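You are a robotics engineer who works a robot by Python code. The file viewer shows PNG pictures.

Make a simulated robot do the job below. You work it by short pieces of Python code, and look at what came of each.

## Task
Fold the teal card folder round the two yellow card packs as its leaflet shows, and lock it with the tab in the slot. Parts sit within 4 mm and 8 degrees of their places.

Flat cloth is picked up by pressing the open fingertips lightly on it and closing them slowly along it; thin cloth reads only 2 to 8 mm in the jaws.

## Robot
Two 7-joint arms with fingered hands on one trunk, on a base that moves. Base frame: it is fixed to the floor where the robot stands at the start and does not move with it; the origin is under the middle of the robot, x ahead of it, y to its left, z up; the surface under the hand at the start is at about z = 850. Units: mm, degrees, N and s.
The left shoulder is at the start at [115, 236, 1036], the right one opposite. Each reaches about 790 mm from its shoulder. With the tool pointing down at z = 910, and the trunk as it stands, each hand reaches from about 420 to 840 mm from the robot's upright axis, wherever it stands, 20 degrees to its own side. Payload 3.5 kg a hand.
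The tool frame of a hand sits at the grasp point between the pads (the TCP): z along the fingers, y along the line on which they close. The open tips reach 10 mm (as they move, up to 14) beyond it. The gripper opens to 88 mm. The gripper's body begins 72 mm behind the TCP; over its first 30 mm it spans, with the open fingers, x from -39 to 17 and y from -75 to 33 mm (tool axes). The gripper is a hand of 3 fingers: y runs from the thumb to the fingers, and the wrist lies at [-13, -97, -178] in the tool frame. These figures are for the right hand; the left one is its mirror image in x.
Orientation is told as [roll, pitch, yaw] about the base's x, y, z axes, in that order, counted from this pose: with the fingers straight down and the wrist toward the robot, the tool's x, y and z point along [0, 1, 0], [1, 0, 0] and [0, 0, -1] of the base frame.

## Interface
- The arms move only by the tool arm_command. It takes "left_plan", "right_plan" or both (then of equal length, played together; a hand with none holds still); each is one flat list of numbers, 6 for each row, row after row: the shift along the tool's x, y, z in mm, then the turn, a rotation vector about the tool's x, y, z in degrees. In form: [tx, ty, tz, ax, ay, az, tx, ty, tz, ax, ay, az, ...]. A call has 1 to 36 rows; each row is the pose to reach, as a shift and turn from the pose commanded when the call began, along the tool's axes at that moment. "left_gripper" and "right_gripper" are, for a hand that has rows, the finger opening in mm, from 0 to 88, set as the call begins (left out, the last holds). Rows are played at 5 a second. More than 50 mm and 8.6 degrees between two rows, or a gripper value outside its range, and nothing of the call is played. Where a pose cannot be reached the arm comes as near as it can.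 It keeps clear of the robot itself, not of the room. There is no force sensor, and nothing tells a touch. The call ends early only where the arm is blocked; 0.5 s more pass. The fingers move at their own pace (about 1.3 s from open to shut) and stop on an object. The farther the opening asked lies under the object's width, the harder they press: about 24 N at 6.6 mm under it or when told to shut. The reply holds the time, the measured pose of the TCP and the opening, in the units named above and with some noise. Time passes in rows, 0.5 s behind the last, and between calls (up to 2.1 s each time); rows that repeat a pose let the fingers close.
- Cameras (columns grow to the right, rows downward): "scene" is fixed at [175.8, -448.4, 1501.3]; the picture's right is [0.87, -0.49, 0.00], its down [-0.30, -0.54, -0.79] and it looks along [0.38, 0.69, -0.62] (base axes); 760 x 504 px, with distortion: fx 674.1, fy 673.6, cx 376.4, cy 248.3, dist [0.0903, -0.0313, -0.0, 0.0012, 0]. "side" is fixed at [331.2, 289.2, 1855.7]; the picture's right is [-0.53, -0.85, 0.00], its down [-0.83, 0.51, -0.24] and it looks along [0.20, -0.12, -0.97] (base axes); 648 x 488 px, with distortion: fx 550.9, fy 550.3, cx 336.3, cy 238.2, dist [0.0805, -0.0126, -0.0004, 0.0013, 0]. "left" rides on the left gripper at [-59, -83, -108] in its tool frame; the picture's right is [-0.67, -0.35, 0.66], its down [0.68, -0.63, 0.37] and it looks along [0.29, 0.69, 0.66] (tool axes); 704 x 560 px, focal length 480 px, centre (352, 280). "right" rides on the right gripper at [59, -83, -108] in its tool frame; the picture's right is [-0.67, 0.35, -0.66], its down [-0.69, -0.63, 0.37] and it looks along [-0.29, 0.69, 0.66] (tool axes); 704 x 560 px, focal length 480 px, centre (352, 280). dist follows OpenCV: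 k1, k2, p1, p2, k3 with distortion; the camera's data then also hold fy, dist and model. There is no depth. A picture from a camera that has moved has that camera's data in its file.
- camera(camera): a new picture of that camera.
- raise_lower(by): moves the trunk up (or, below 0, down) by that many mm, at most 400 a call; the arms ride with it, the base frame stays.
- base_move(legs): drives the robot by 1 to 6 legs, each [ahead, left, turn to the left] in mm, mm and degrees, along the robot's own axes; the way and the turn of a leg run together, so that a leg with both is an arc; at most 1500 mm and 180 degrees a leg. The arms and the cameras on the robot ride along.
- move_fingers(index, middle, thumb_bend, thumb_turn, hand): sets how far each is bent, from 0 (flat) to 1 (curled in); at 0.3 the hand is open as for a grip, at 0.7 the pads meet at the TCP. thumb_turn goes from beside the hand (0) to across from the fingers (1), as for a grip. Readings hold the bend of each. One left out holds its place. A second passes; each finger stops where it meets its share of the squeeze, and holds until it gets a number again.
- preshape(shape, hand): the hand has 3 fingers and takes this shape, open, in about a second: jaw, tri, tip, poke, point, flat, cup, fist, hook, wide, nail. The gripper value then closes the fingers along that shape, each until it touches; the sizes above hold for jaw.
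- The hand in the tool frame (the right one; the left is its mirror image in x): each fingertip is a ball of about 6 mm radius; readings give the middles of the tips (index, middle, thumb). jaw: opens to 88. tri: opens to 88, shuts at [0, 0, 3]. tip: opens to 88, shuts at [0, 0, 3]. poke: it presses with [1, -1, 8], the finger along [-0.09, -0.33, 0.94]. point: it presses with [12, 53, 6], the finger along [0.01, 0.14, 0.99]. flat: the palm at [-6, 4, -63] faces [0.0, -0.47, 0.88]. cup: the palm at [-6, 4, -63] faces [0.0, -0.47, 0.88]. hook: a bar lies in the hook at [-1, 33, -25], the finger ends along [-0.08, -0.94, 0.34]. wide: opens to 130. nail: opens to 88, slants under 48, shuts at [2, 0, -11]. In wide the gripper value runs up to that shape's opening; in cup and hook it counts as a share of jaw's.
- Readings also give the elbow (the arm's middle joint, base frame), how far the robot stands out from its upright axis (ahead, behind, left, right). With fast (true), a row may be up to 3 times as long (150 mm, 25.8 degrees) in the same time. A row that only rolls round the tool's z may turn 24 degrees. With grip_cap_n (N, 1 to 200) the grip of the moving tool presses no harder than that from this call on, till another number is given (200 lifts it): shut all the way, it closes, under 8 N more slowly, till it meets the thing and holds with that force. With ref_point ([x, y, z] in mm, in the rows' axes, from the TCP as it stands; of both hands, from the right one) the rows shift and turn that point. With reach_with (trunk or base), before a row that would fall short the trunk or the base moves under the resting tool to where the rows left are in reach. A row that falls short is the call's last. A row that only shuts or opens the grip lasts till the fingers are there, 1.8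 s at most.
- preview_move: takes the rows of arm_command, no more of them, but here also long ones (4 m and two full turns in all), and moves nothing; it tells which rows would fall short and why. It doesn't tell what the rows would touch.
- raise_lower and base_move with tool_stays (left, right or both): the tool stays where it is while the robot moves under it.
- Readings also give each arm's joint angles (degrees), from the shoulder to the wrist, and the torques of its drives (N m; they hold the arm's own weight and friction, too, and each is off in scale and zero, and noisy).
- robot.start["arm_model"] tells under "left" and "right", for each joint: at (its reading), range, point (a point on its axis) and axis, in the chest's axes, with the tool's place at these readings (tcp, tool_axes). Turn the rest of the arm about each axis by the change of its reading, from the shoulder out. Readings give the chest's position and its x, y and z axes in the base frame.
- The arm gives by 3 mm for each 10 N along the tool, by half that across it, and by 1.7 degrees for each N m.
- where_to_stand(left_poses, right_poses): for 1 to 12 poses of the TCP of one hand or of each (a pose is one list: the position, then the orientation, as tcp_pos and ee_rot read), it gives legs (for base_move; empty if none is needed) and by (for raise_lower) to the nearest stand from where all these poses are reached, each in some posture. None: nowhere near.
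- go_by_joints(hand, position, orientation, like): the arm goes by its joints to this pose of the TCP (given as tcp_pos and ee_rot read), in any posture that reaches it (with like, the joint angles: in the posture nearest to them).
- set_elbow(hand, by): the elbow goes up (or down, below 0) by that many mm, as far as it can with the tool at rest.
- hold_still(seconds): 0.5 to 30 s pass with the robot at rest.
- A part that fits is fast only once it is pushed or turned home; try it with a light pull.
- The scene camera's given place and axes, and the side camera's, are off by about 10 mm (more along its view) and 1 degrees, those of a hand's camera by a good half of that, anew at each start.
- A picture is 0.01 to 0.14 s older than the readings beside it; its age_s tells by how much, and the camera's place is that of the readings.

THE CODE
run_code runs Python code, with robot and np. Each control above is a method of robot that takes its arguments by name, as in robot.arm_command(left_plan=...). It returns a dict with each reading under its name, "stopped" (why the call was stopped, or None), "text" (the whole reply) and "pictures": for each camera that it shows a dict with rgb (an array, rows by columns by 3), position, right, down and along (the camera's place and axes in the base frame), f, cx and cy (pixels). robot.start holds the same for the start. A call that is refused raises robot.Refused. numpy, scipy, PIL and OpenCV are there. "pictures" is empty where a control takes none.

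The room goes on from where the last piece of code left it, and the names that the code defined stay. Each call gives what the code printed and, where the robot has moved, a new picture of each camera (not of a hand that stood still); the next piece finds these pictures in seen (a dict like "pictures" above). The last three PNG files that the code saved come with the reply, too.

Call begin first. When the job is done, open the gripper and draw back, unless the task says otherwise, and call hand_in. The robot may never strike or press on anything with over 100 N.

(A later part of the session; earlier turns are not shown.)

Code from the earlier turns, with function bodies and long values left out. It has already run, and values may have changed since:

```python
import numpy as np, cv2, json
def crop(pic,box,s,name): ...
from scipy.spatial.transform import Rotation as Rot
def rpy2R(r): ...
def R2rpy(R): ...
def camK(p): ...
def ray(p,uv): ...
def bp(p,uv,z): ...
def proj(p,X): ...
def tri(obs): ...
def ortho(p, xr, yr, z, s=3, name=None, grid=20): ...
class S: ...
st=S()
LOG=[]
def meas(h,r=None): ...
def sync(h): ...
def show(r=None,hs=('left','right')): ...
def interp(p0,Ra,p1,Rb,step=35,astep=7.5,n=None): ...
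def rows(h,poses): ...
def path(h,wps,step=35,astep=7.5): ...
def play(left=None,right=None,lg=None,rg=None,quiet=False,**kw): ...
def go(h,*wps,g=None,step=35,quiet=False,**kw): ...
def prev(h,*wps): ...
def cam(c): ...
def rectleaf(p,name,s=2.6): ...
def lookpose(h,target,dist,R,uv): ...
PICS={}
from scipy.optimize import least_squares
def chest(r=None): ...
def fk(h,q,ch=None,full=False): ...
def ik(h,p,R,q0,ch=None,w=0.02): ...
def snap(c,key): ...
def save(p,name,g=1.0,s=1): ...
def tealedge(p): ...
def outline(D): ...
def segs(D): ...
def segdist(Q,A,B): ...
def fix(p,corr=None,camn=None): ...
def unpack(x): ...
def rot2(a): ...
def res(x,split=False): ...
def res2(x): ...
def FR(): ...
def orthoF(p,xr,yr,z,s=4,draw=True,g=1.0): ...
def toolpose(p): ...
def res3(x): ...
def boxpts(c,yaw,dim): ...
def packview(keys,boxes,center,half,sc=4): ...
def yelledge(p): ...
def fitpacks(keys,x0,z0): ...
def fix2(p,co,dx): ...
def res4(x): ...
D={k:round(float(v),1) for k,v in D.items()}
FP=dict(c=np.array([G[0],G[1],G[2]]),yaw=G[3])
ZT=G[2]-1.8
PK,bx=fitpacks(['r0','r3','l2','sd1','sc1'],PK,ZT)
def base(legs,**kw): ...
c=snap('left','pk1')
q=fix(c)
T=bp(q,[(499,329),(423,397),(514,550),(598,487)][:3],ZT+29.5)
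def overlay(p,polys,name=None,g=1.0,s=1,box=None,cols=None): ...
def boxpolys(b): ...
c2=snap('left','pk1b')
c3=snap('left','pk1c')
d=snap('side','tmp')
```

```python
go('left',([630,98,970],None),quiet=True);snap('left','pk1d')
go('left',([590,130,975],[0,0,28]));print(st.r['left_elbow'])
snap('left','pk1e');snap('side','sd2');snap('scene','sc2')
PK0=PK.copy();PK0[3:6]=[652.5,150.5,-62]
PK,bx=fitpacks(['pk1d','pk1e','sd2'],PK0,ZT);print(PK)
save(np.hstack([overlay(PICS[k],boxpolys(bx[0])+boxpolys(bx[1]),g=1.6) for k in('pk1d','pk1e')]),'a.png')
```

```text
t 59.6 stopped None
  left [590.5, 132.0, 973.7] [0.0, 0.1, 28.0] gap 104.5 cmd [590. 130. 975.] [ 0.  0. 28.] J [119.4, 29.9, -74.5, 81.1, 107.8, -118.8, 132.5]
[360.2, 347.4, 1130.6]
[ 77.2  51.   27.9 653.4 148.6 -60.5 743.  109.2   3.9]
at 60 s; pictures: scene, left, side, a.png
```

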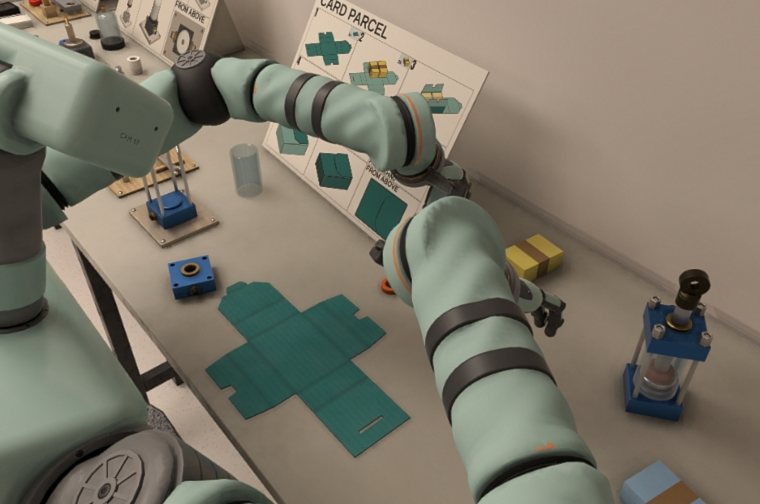

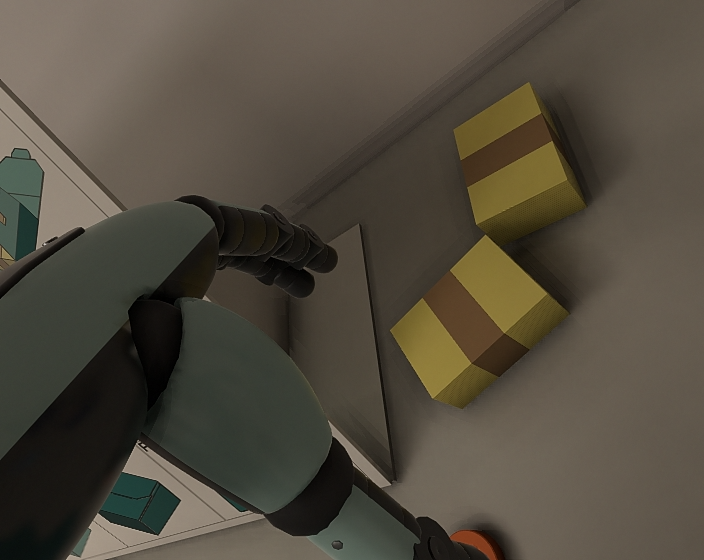

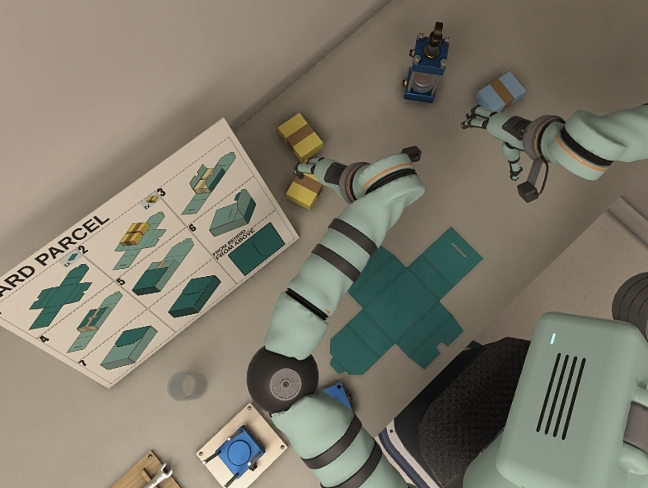

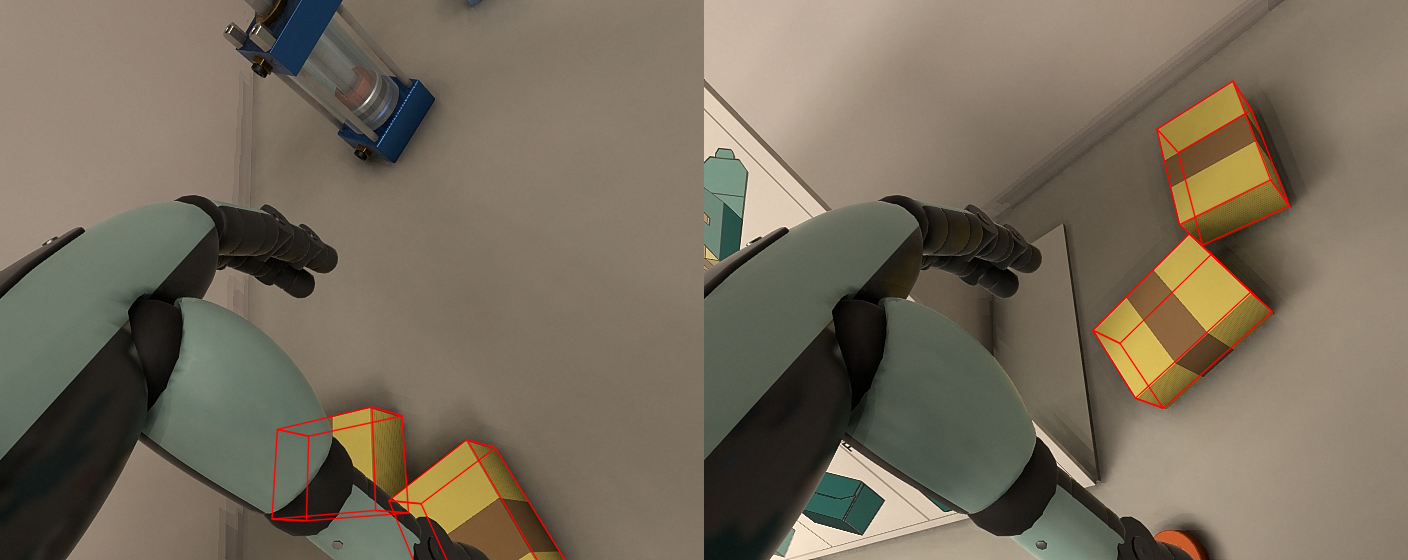

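```python
st.r=robot.preshape(shape='jaw',hand='left')
go('left',([653,148.6,960],[0,0,29.5]),([653,148.6,905],None,20),g=80)
c=snap('left','tmp');a=overlay(c,boxpolys(bx[0]),g=1.6)
m=yelledge(c);u=proj(fix(c),bx[0][4:]);mm=np.zeros_like(m);cv2.fillPoly(mm,[np.round(u).astype(np.int32)],1);print('yellow share',(m*mm).sum()/mm.sum())
save(a,'a.png')
```

```text
t 61.9 stopped None
  left [652.0, 148.0, 904.5] [0.0, 0.0, 29.3] gap 80.5 cmd [653.  148.6 905. ] [ 0.   0.  29.5] J [110.7, 23.6, -74.3, 65.6, 92.0, -107.1, 119.0]
yellow share 0.5534713680470138
at 62 s; pictures: scene, left, side, a.png
```

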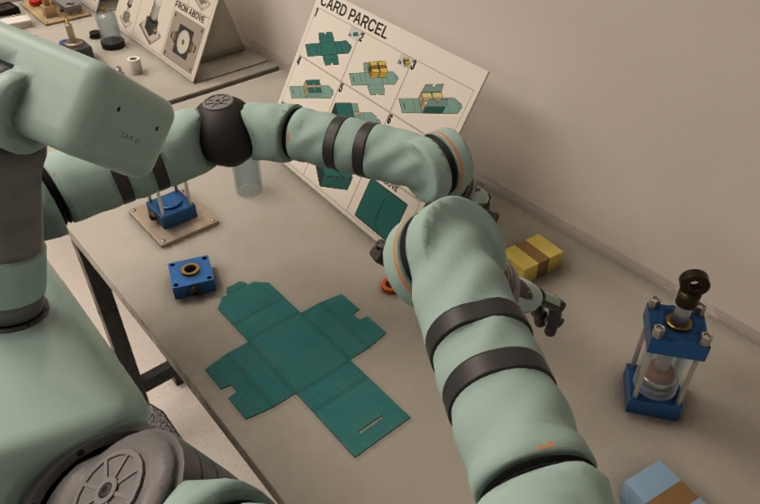

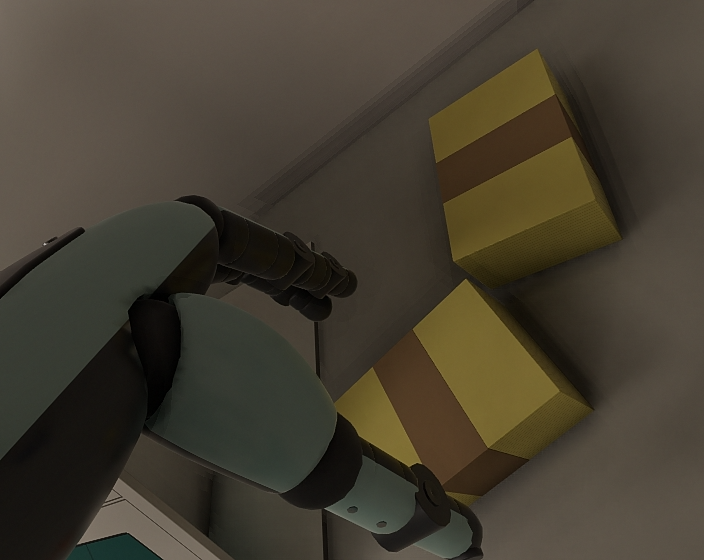

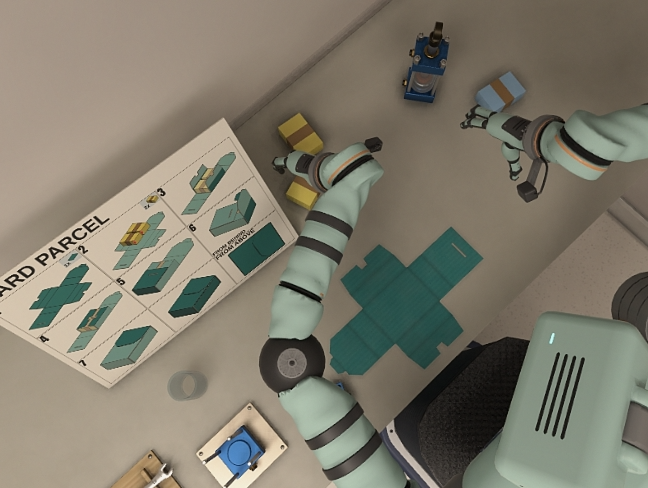

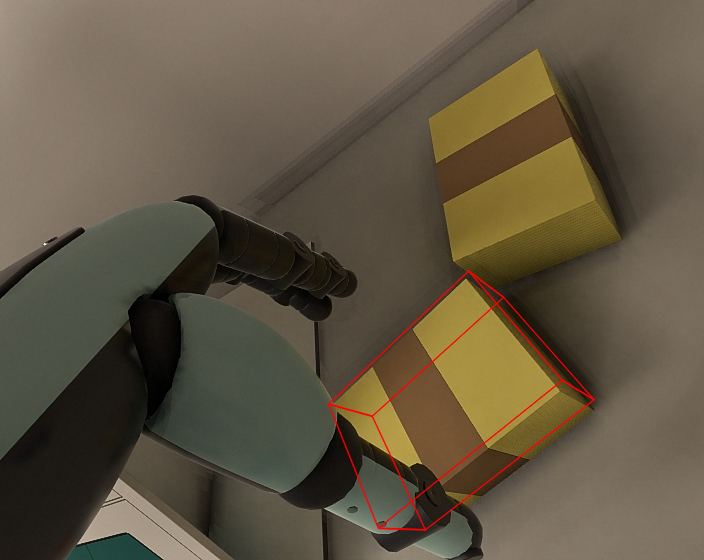

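```python
PICS['pk1f']=c
def fitpacks2(keys,x0,fixdim=None,rad=170,fixz=None):
    # x=[L,W,H,z0, (x,y,yaw)*]
    obs={}
    def boxes(x): return [boxpts([x[4+3*i],x[5+3*i],x[3]],x[6+3*i],x[:3]) for i in range((len(x)-4)//3)]
    def hull(q,x):
        A=[];B=[]
        for b in boxes(x):
            uv=proj(q,b);hh=uv[cv2.convexHull(uv.astype(np.float32),returnPoints=False).ravel()]
            A.append(hh);B.append(np.roll(hh,-1,0))
        return np.vstack(A),np.vstack(B)
    Q={k:fix(PICS[k]) for k in keys}
    for k in keys:
        m=yelledge(PICS[k])
        cs,_=cv2.findContours(cv2.resize(m,None,fx=4,fy=4,interpolation=cv2.INTER_NEAREST),cv2.RETR_EXTERNAL,cv2.CHAIN_APPROX_NONE)
        e=(np.vstack([c[:,0] for c in cs if len(c)>150])[::6]+0.5)/4-0.5
        H,W=m.shape;e=e[(e[:,0]>2)&(e[:,1]>2)&(e[:,0]<W-3)&(e[:,1]<H-3)]
        obs[k]=e[abs(segdist(e,*hull(Q[k],x0)))<22]
    def f(x):
        o=[segdist(obs[k],*hull(Q[k],x)) for k in keys if len(obs[k])]
        if fixdim is not None: o+=[(x[:3]-fixdim)*0.5]*300
        if fixz is not None: o+=[[(x[3]-fixz)*0.5]]*300
        return np.concatenate(o)
    s=least_squares(f,x0,loss='cauchy',f_scale=4);s=least_squares(f,s.x,loss='cauchy',f_scale=1)
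    return s.x,boxes(s.x)
X2,bx2=fitpacks2(['pk1d','pk1e','pk1f','sd2'],np.r_[PK[:3],ZT,PK[3:]]);print(X2)
save(np.hstack([overlay(PICS[k],boxpolys(bx2[0])+boxpolys(bx2[1]),g=1.6,box=(300,0,704,560)) for k in('pk1d','pk1e','pk1f')]),'a.png')
if np.linalg.norm(X2[4:6]-[653,148.6])<6:
    go('left',([X2[4]+0.5,X2[5],868],[0,0,X2[6]+90]),step=12,quiet=True)
    play(left=[st.cmd['left']]*5,lg=0,grip_cap_n=12);print(st.r['left_fingertips'])
    go('left',(st.cmd['left'][0]+[0,0,20],None,8),(st.cmd['left'][0]+[-15,-10,80],None,25));print(st.r['left_fingertips'])
```

```text
[ 72.4  48.8  30.1 854.6 649.5 146.5 -60.7 737.  109.    3.9]
t 65.5 stopped None
  left [650.4, 146.6, 868.4] [0.0, 0.0, 29.3] gap 45.0 cmd [650.  146.5 868. ] [ 0.   0.  29.3] J [107.4, 22.7, -75.8, 66.7, 88.2, -104.4, 120.3]
[[-4.6, 27.5, 4.0], [9.4, 27.9, 2.9], [-0.2, -29.6, 3.2]]
t 67.2 stopped None
  left [634.3, 137.0, 948.8] [0.0, 0.0, 29.2] gap 44.8 cmd [635.  136.5 948. ] [ 0.   0.  29.3] J [115.5, 24.6, -73.9, 68.2, 98.9, -112.6, 122.8]
[[-4.6, 27.5, 4.0], [9.4, 27.9, 2.9], [-0.2, -29.6, 3.2]]
at 67 s; pictures: scene, left, side, a.png
```

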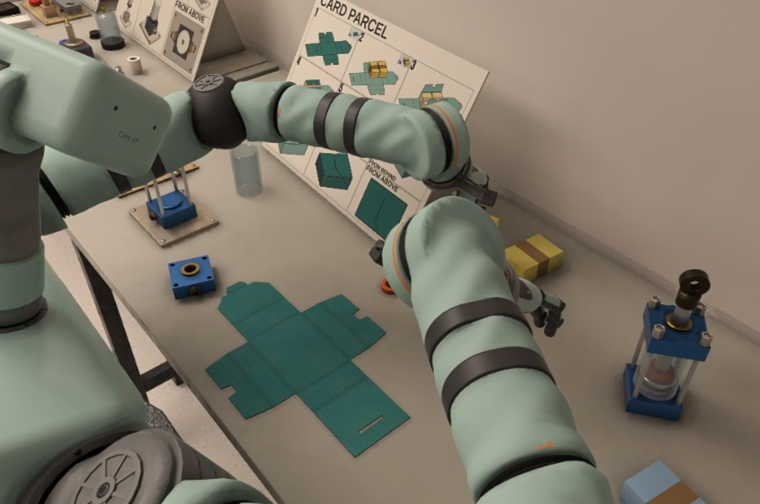

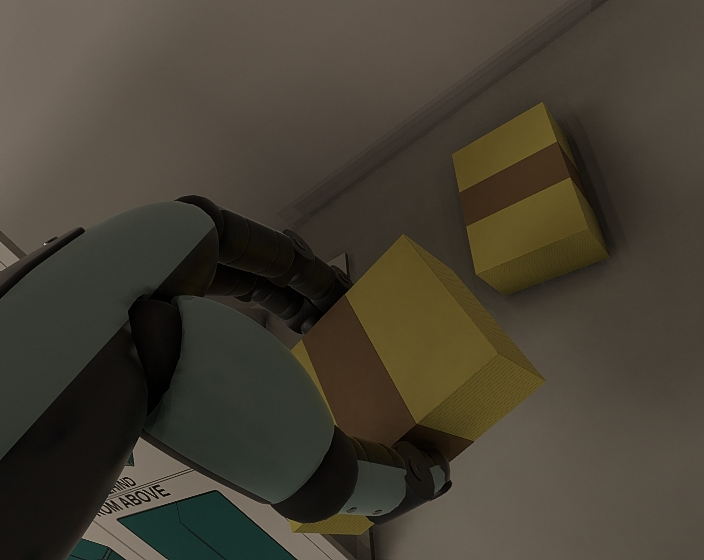

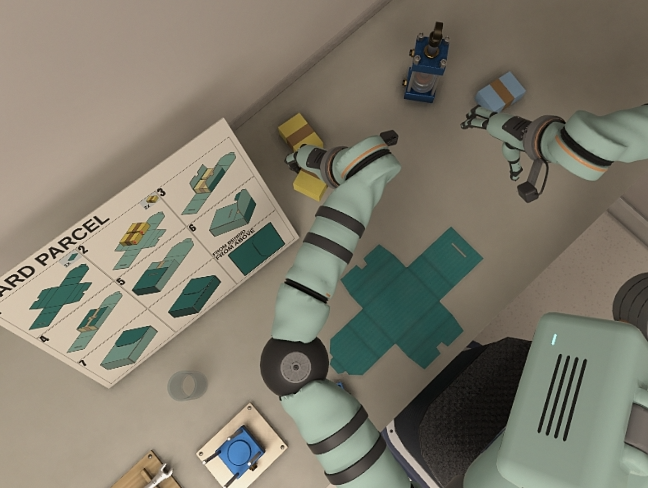

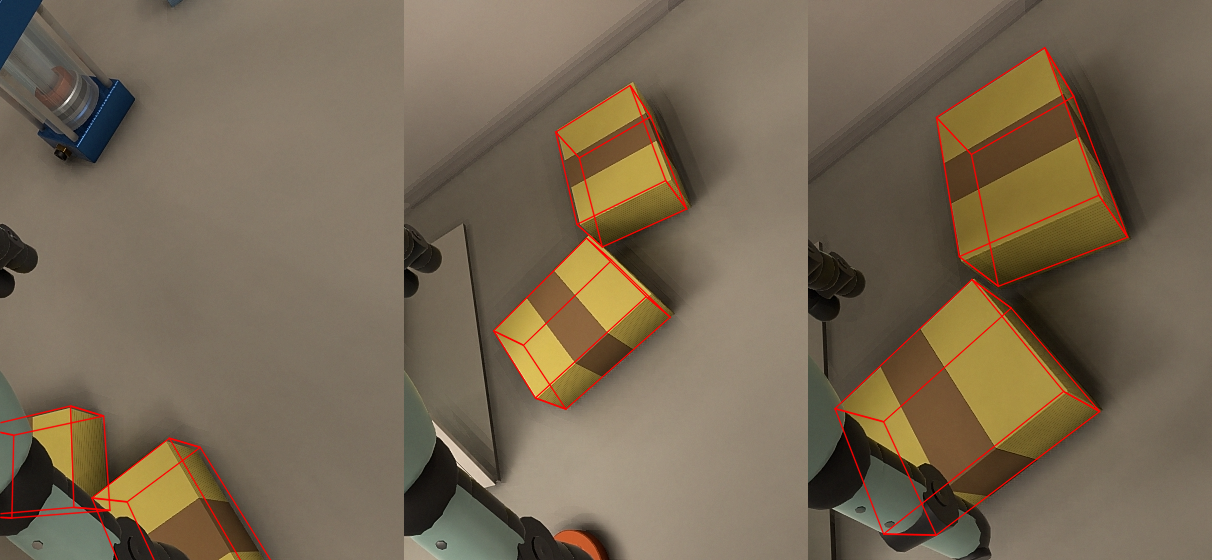

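```python
snap('left','held1')
base([[-160,0,0]])
def F2W(p): return FP['c']+FR()@np.array(p,float)
def W2F(p): return (np.array(p,float)-FP['c'])@FR()
def FRot(rpy): return FR()@rpy2R(rpy)
prev('left',(F2W([0,29,80]),FRot([0,0,-90])),(F2W([0,29,18]),None))
go('left',(F2W([40,20,100]),FRot([0,0,-35])),(F2W([0,29,60]),FRot([0,0,-90])));print(st.r['left_elbow'])
p,R=lookpose('right',F2W([0,10,20]),290,FRot([15,5,15]),(190,230));print(W2F(p))
go('right',(p+[0,-40,20],R),(p,R))
snap('left','h1a');snap('right','h1b');
def folderflat(): return [np.array([F2W([x,y,0]) for x,y in pl]) for pl in outline(D)]
save(np.hstack([overlay(PICS['h1a'],folderflat(),g=1.5),overlay(PICS['h1b'],folderflat())]),'a.png')
```

```text
base [-166.3   30.    10. ] None
every row is in reach
left fingertips at the last pose, as now bent (base frame): [[365.0, 123.0, 868.0], [378.0, 125.0, 868.0], [359.0, 181.0, 869.0]]
t 72.7 stopped None
  left [365.5, 150.9, 912.7] [0.2, -0.1, -79.6] gap 44.6 cmd [364.6 152.2 912.8] [  0.    0.  -79.7] J [86.4, 44.6, -45.4, 92.8, 124.5, -91.8, 0.3]
[163.0, 441.7, 998.1]
[ -56.9 -100.6  129.9]
t 74.5 stopped None
  right [331.6, 16.3, 981.6] [15.0, 5.1, 25.3] gap 103.0 cmd [331.9  14.5 982.7] [15.   5.  25.3] J [121.9, 77.9, -83.7, 125.1, -108.2, 69.1, -129.4]
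at 75 s; pictures: scene, right, left, side, a.png
```

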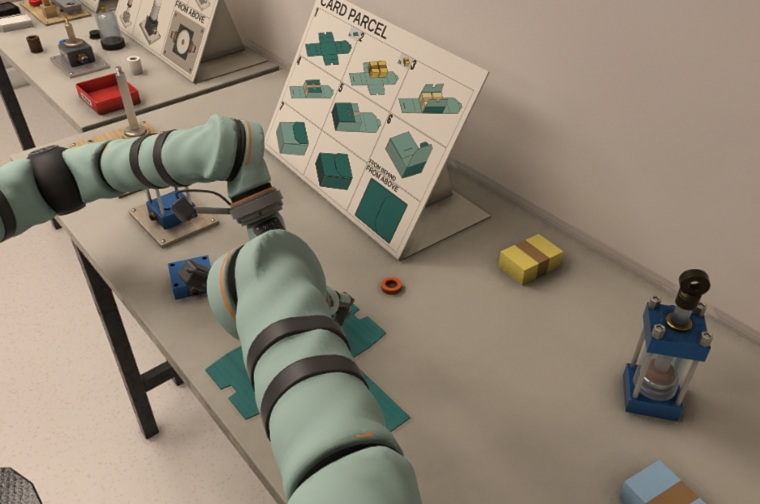

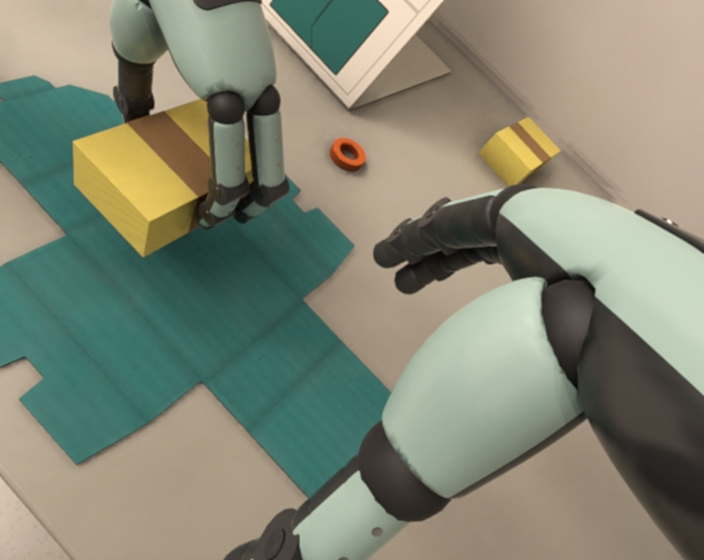

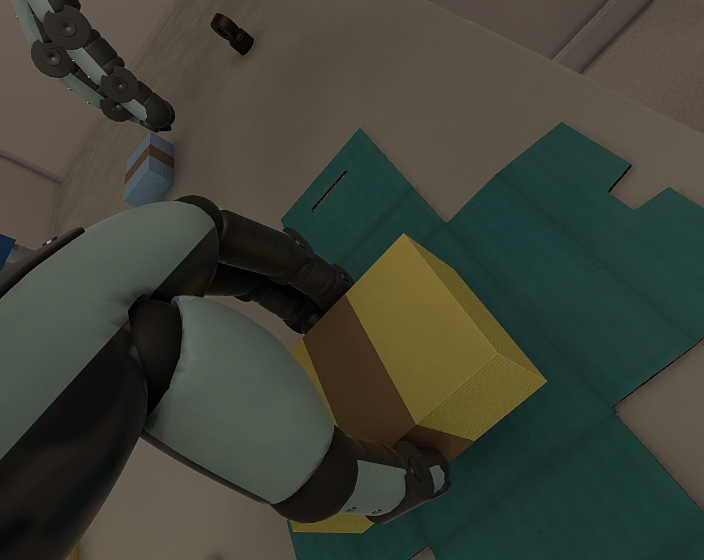

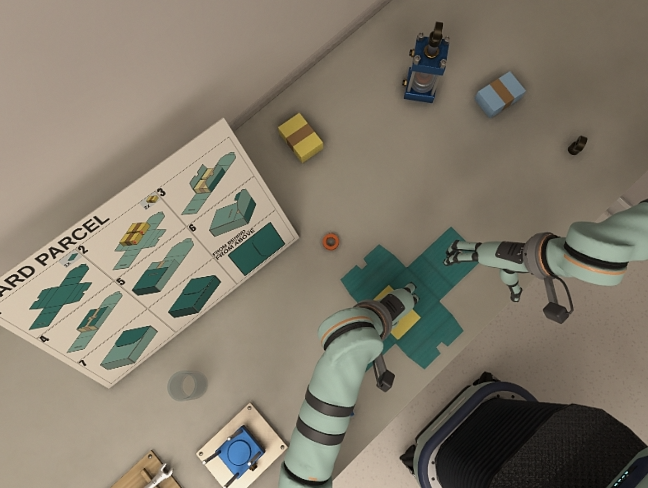

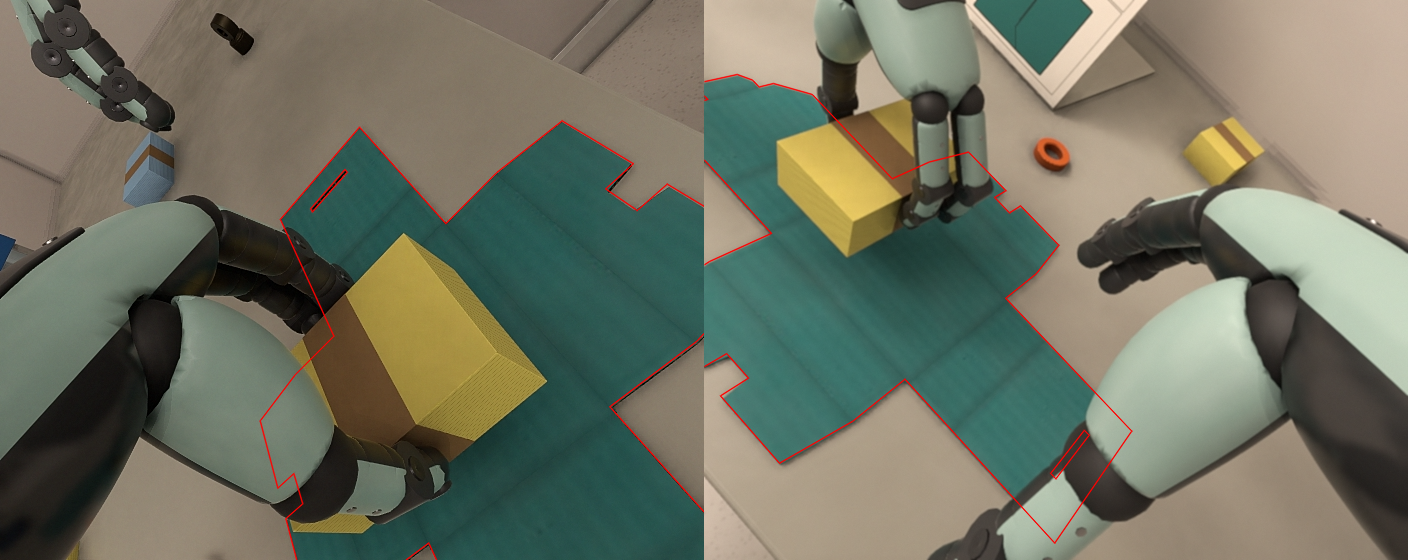

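```python
def box6(x):
    L,W,H=x[:3];q=np.array([[sx*L/2,sy*W/2,z] for z in(-H/2,H/2) for sx,sy in((1,1),(1,-1),(-1,-1),(-1,1))])
    return np.array([F2W(v) for v in q@Rot.from_euler('xyz',x[6:9],degrees=True).as_matrix().T+x[3:6]])
obs=[('h1a',6,(404,233)),('h1a',7,(498,352)),('h1a',3,(547,381)),('h1b',7,(73,141)),('h1b',3,(74,183)),('h1b',6,(149,221)),('h1b',2,(143,256))]
def f(x):
    b=box6(x);return np.r_[np.concatenate([proj(fix(PICS[k]),b[i])-uv for k,i,uv in obs]),(x[0]-76)*0.1,(x[7])*0.3]
x=least_squares(f,[76,50,30,0,29,58,0,0,0.]).x;print(x)
def silfit(keys,x0,boxf,extra=None,gate=8):
    Q={k:fix(PICS[k]) for k in keys};ob={}
    def hull(q,x):
        uv=proj(q,boxf(x));hh=uv[cv2.convexHull(uv.astype(np.float32),returnPoints=False).ravel()];return hh,np.roll(hh,-1,0)
    for k in keys:
        im=cv2.GaussianBlur(PICS[k]['rgb'].astype(np.float32),(0,0),0.5)
        m=yelledge(PICS[k]);cs,_=cv2.findContours(cv2.resize(m,None,fx=4,fy=4,interpolation=cv2.INTER_NEAREST),cv2.RETR_EXTERNAL,cv2.CHAIN_APPROX_NONE)
        e=(np.vstack([c[:,0] for c in cs if len(c)>150])[::4]+0.5)/4-0.5
        ob[k]=e[abs(segdist(e,*hull(Q[k],x0)))<gate]
    def f(x): return np.concatenate([segdist(ob[k],*hull(Q[k],x)) for k in keys]+([extra(x)] if extra else []))
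    return least_squares(f,x0,loss='cauchy',f_scale=1.5).x
x2=silfit(['h1a','h1b'],x,box6,gate=14);print(x2,W2F(meas('left')[0]))
save(np.hstack([overlay(PICS['h1a'],boxpolys(box6(x2)),g=1.6,box=(250,200,580,560),s=2),overlay(PICS['h1b'],boxpolys(box6(x2)),box=(50,60,300,300),s=3)]),'a.png')
```

```text
[76.  50.6 29.5  0.1 29.1 57.7  0.  -0.3  0.7]
[75.8 50.9 29.9  0.  28.9 57.2 -0.3  0.4  0.4] [-0.4 28.2 61.1]
at 75 s; pictures: a.png
```

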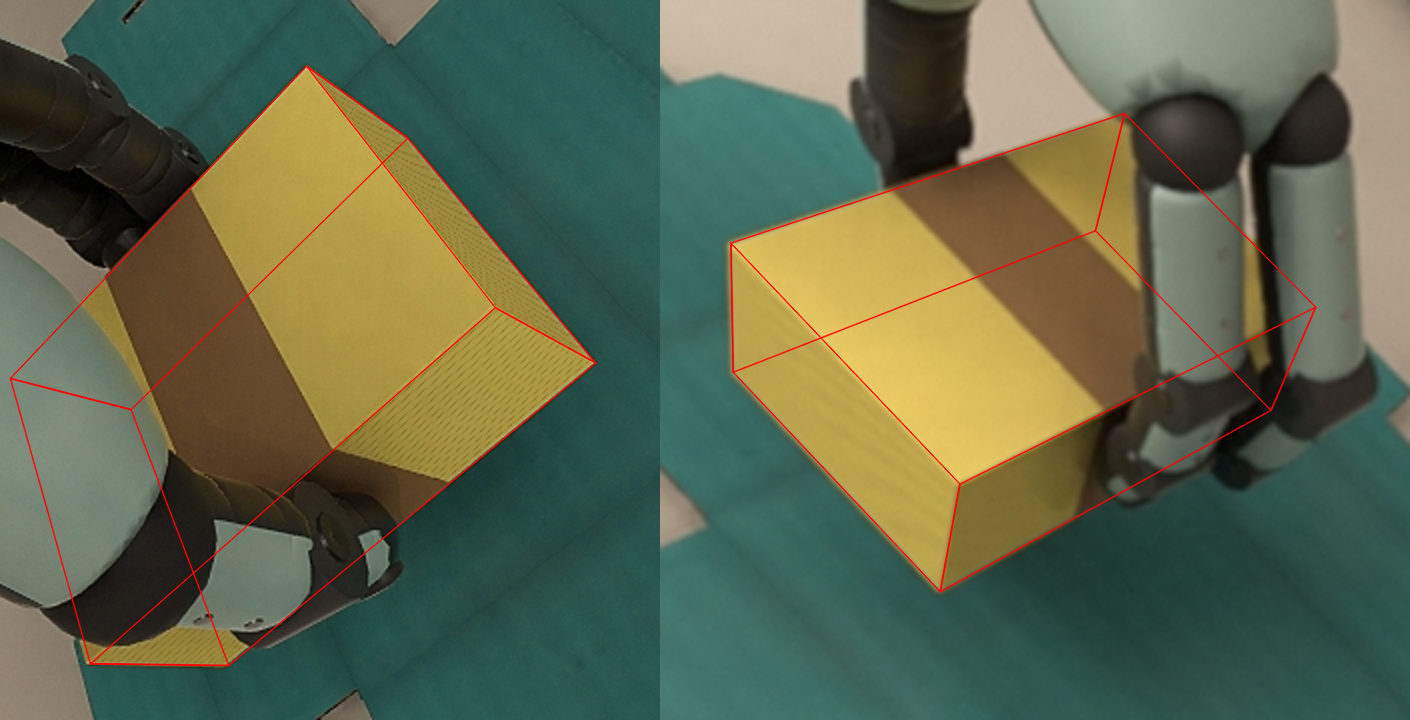

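```python
go('left',(F2W([0,29.3,26]),FRot([0,0,-90.3]),12),(F2W([0,29.3,17.3]),None,3));print(st.r['left_joint torques'])
play(left=[st.cmd['left']]*3,lg=72)
go('left',(F2W([0,29.3,60]),None,15),(F2W([-20,90,110]),None))
snap('left','p1a');snap('right','p1b');snap('side','p1c')
x=silfit(['p1a','p1b'],np.array([76,50.5,30,0,29.3,15,0,0,0.]),box6,lambda x:np.repeat(np.r_[x[6:8],x[:3]-[76,50.5,30]],200)*0.5,gate=12);print(x)
save(np.hstack([overlay(PICS['p1a'],boxpolys(box6(x))+folderflat(),g=1.6),overlay(PICS['p1b'],boxpolys(box6(x))+folderflat())]),'a.png')
```

```text
t 76.0 stopped None
  left [364.2, 152.5, 870.3] [0.0, -0.3, -80.0] gap 44.6 cmd [364.6 152.5 870.1] [  0.   0. -80.] J [81.4, 43.2, -46.0, 93.0, 119.9, -88.9, -3.4]
[14.4, 4.24, 6.54, 2.08, 0.3, 0.45, -0.03]
t 77.8 stopped None
  left [364.0, 152.1, 871.1] [0.0, -0.3, -80.0] gap 72.8 cmd [364.6 152.5 870.1] [  0.   0. -80.] J [81.3, 43.3, -46.0, 93.3, 119.8, -88.8, -3.3]
t 79.6 stopped None
  left [332.6, 208.3, 964.0] [0.1, -0.3, -80.0] gap 72.8 cmd [334.  208.6 962.8] [  0.   0. -80.] J [87.3, 56.3, -41.8, 98.9, 136.3, -96.4, 1.2]
[76.4 50.8 30.2 -0.5 30.1 14.4 -0.1  0.2 -0.2]
at 80 s; pictures: scene, left, side, a.png
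```

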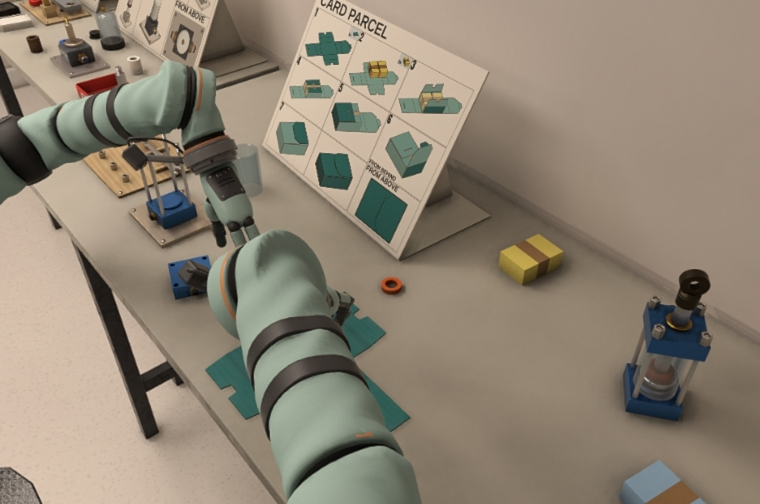

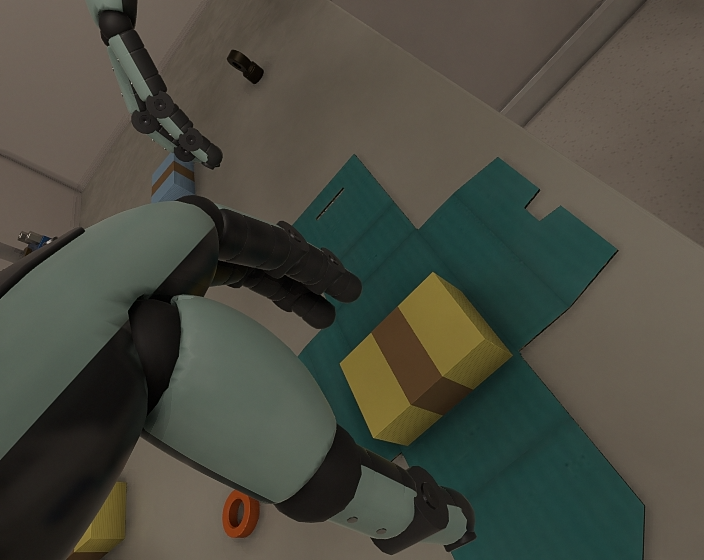

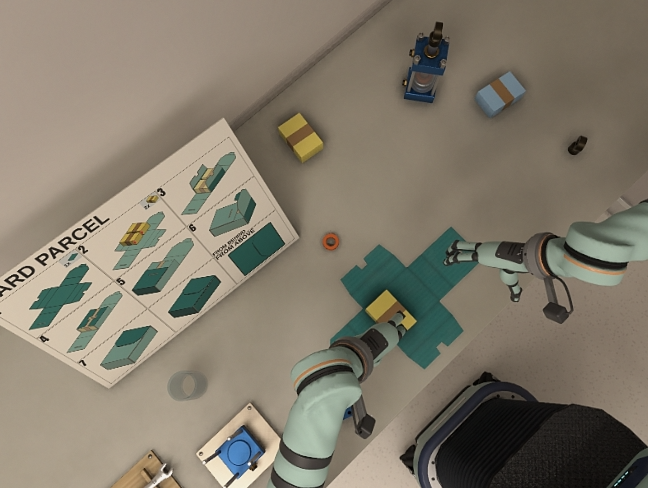

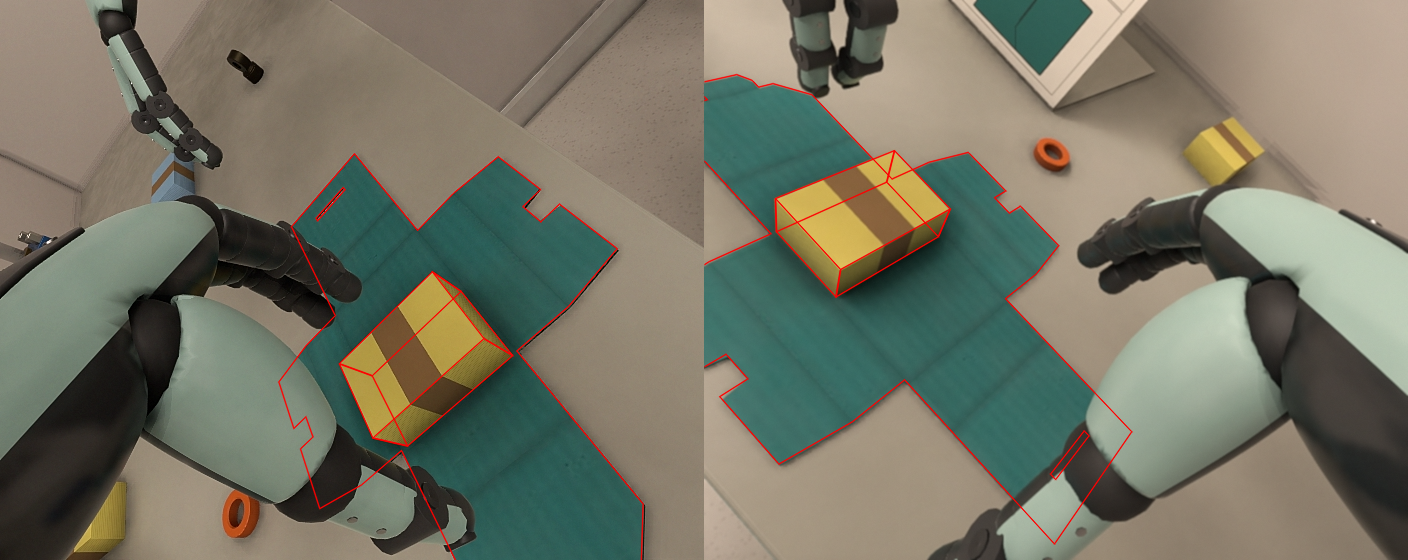

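```python
go('left',(F2W([-40,130,200]),FRot([0,0,-50])),([260,300,1120],[0,0,0]));print(st.r['left_elbow'])
go('right',([540,60,990],[0,0,4]))
if st.r['left_elbow'][2]>1085:
    base([[160,0,0]]);show()
    snap('right','q1');snap('side','q2');snap('scene','q3')
    X2,bx2=fitpacks2(['q1','q2','q3'],np.r_[76,50.5,30,850.3,743,109,4],fixdim=np.array([76.3,50.7,30]),fixz=850.3);print(X2)
    overlay(PICS['q1'],boxpolys(bx2[0]),'a.png')
```

```text
t 82.9 stopped None
  left [259.4, 298.9, 1120.0] [-0.1, -0.3, 0.1] gap 72.8 cmd [ 260.  300. 1120.] [0. 0. 0.] J [122.6, 84.5, -56.7, 118.4, 134.8, -112.2, 92.6]
[17.8, 531.3, 1180.2]
t 84.8 stopped None
  right [540.4, 62.0, 990.5] [-0.4, 0.1, 3.8] gap 103.0 cmd [540.  60. 990.] [-0.  0.  4.] J [127.6, 45.3, -96.9, 71.4, -117.3, 79.9, -140.0]
base [-4.8 56.2  9.9] None
t 86.9 stopped None
  left [416.4, 327.8, 1119.8] [-0.2, -0.3, 0.0] gap 72.8 cmd [ 416.4  327.8 1119.8] [-0.2 -0.3  0. ] J [123.1, 84.6, -56.7, 118.4, 135.3, -112.6, 92.8]
  right [698.2, 90.4, 991.0] [-0.4, -0.1, 3.9] gap 103.0 cmd [698.2  90.4 991. ] [-0.4 -0.1  3.9] J [127.5, 45.4, -96.8, 71.6, -117.5, 79.6, -139.8]
[ 76.5  51.   30.2 850.4 741.5 109.6   4.1]
at 87 s; pictures: scene, right, left, side, a.png
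```

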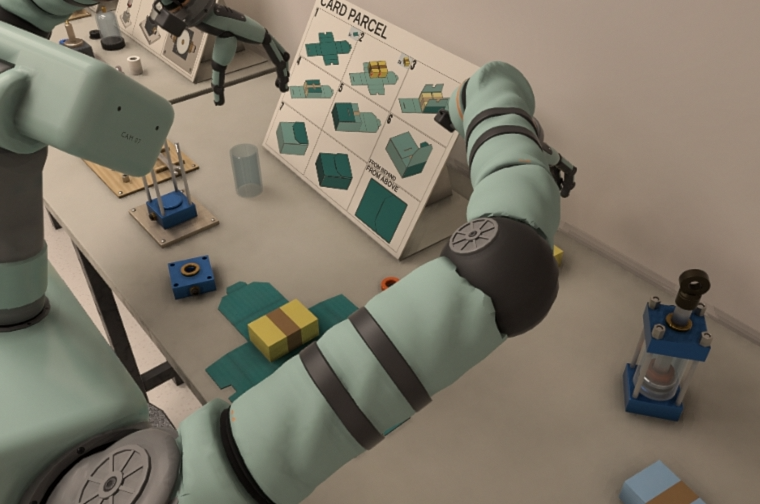

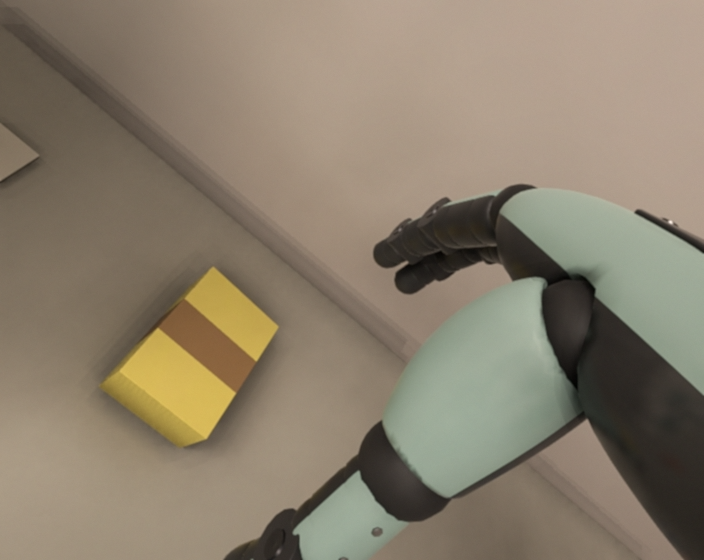

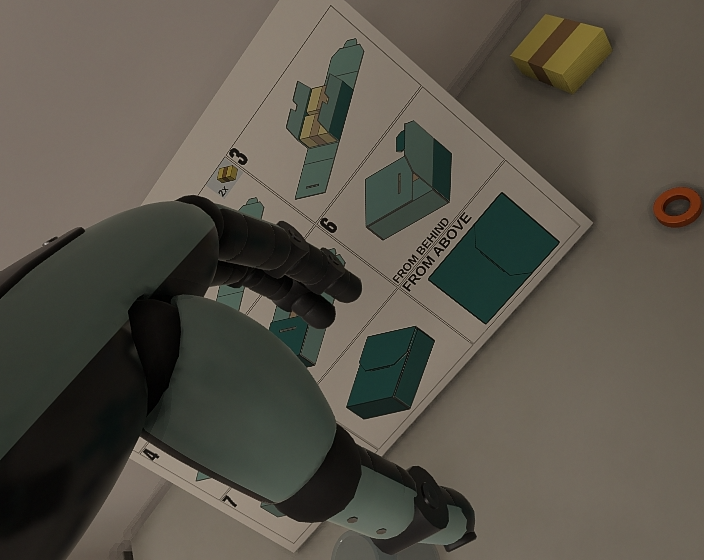

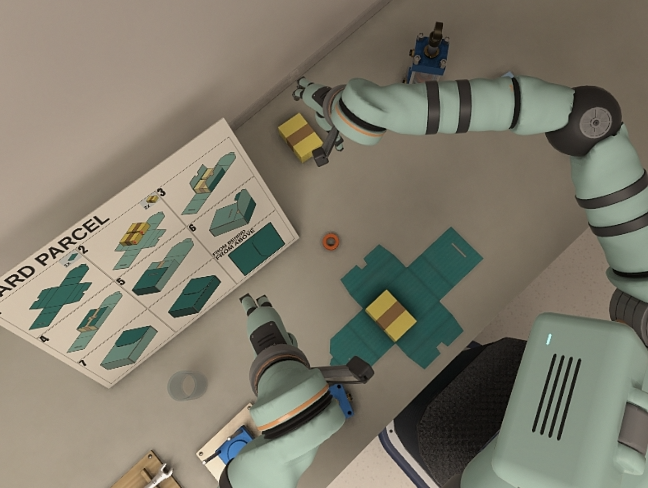

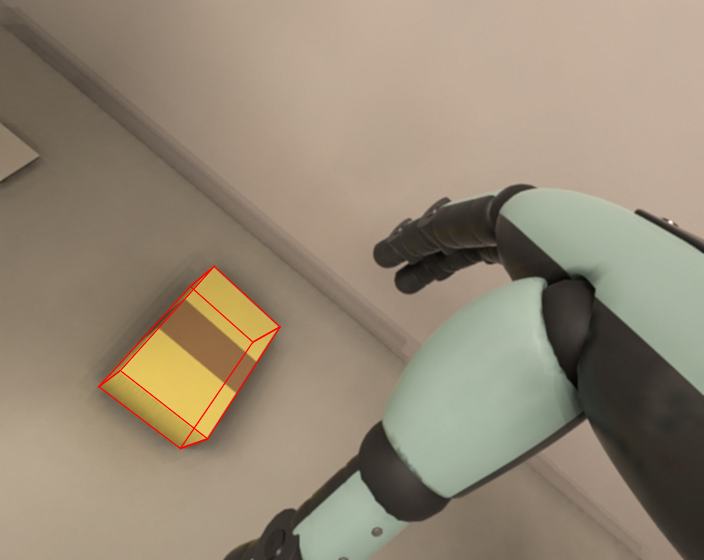

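```python
w=bp(fix(PICS['q1']),[(215,205),(300,278),(370,338)],850.3);print(w)
go('right',([741.5,110,940],[0,0,4.1]),([741.5,110,900],None,15),g=100)
c=snap('right','q4');snap('side','q5')
X2,bx2=fitpacks2(['q4'],X2,fixdim=np.array([76.3,50.7,30]),fixz=850.3);print(X2)
overlay(c,boxpolys(bx2[0]),'a.png');
```

```text
[[836.6 165.6 850.3]
 [848.7  89.  850.3]
 [860.3  15.8 850.3]]
t 89.0 stopped None
  right [740.9, 108.3, 899.2] [0.1, 0.0, 3.9] gap 100.1 cmd [741.5 110.  900. ] [0.  0.  4.1] J [117.0, 35.6, -96.9, 57.3, -118.4, 69.6, -139.1]
[ 76.6  50.8  30.3 850.5 741.2 110.3   4.1]
at 89 s; pictures: scene, right, side, a.png
```

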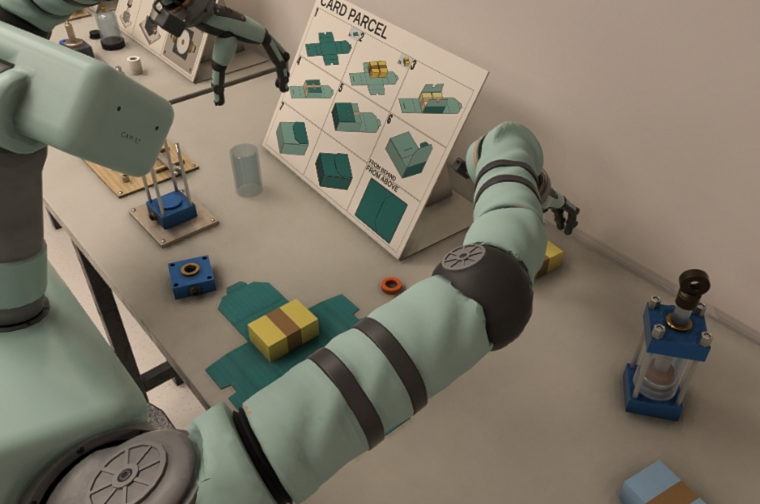

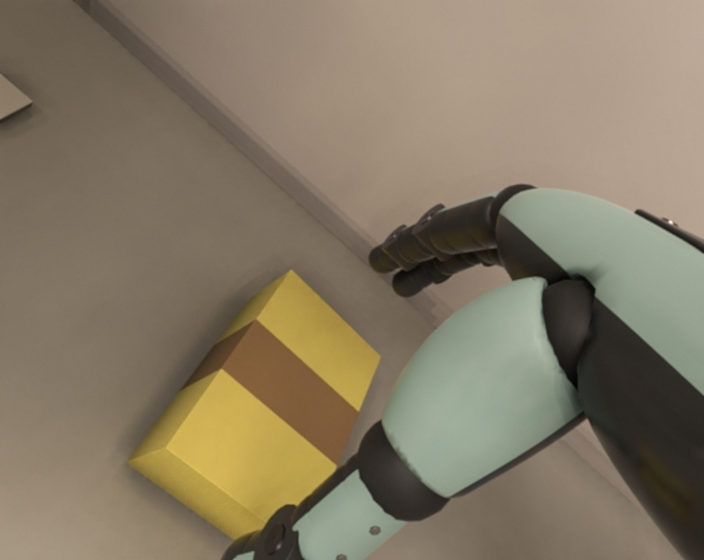

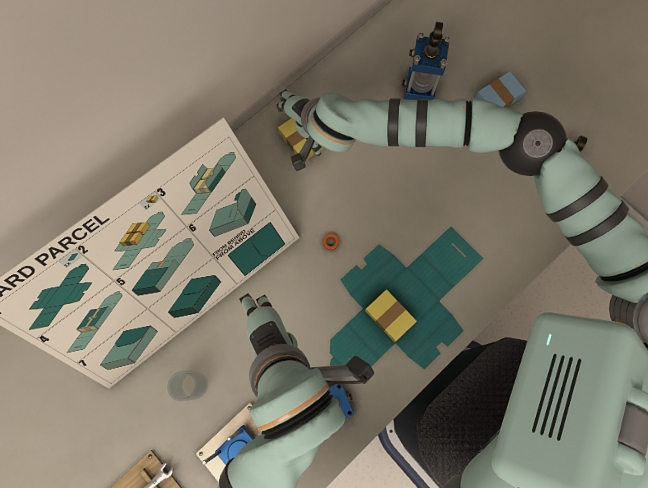

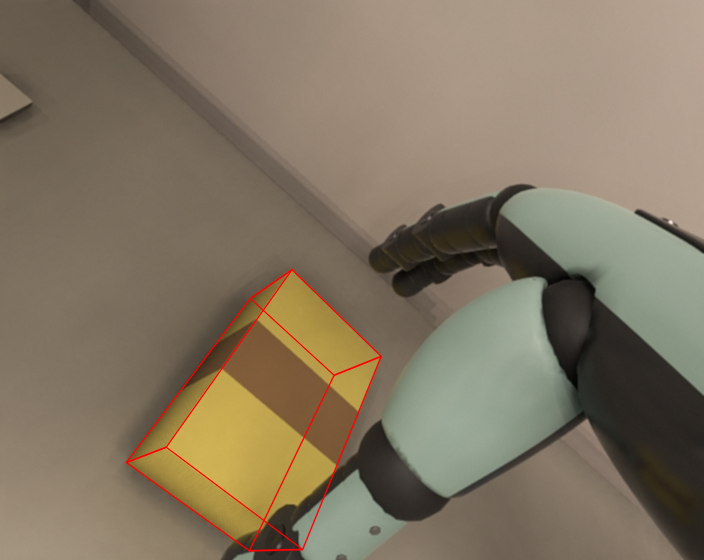

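```python
go('right',([742,111.2,870],None,10),quiet=True)
play(right=[st.cmd['right']]*5,rg=0,grip_cap_n=12);print(st.r['right_fingertips'])
go('right',(st.cmd['right'][0]+[0,0,20],None,8),([700,80,970],None,25));print(st.r['right_fingertips'])
if 60<st.r['right_finger_gap']<85:
    base([[-160,0,0]])
    go('right',(F2W([30,-40,110]),FRot([0,0,0])),(F2W([0,-29.5,65]),None,20))
    p,R=lookpose('left',F2W([0,-15,30]),320,FRot([-15,5,-15]),(514,230));print(W2F(p))
    go('left',(p,R))
    snap('left','h2a');snap('right','h2b')
    x=silfit(['h2a','h2b'],np.array([76.3,50.7,30,0,-29.5,60,0,0,0.]),box6,lambda x:np.repeat(x[:3]-[76.3,50.7,30],200)*0.5,gate=14);print(x,W2F(meas('right')[0]))
    save(np.hstack([overlay(PICS['h2a'],boxpolys(box6(x))+folderflat(),g=1.6),overlay(PICS['h2b'],boxpolys(box6(x))+folderflat())]),'a.png')
```

```text
t 92.3 stopped None
  right [741.3, 110.3, 871.2] [0.0, 0.0, 3.8] gap 79.9 cmd [742.  111.2 870. ] [0.  0.  4.1] J [114.3, 34.4, -97.4, 56.9, -119.8, 67.2, -136.4]
[[4.3, 40.1, 3.6], [-9.0, 39.1, 3.3], [0.1, -46.5, 1.6]]
t 94.2 stopped None
  right [699.9, 78.9, 969.2] [0.2, -0.1, 4.0] gap 77.0 cmd [700.  80. 970.] [0.  0.  4.1] J [125.7, 47.4, -97.9, 74.7, -118.1, 76.5, -136.9]
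[[5.3, 40.5, 3.5], [-9.2, 39.6, 3.3], [0.1, -46.5, 1.6]]
base [-164.2   28.7   10.2] None
t 98.2 stopped None
  right [375.7, 95.5, 919.6] [0.1, 0.0, 10.4] gap 77.9 cmd [375.1  94.7 917.8] [ 0.   0.  10.3] J [129.7, 49.6, -98.5, 112.9, -131.3, 82.7, -107.1]
[-70.7 106.1 164.4]
t 99.5 stopped None
  left [279.5, 215.6, 1016.7] [-14.9, 5.1, -4.4] gap 72.8 cmd [ 281.2  215.3 1017.2] [-15.    5.   -4.7] J [107.1, 76.2, -56.4, 125.6, 118.9, -89.6, 96.5]
[ 76.5  50.7  29.8  -1.1 -30.1  60.9   0.4  -0.9  -0.8] [  0.9 -29.4  66.7]
at 99 s; pictures: scene, right, left, side, a.png
```

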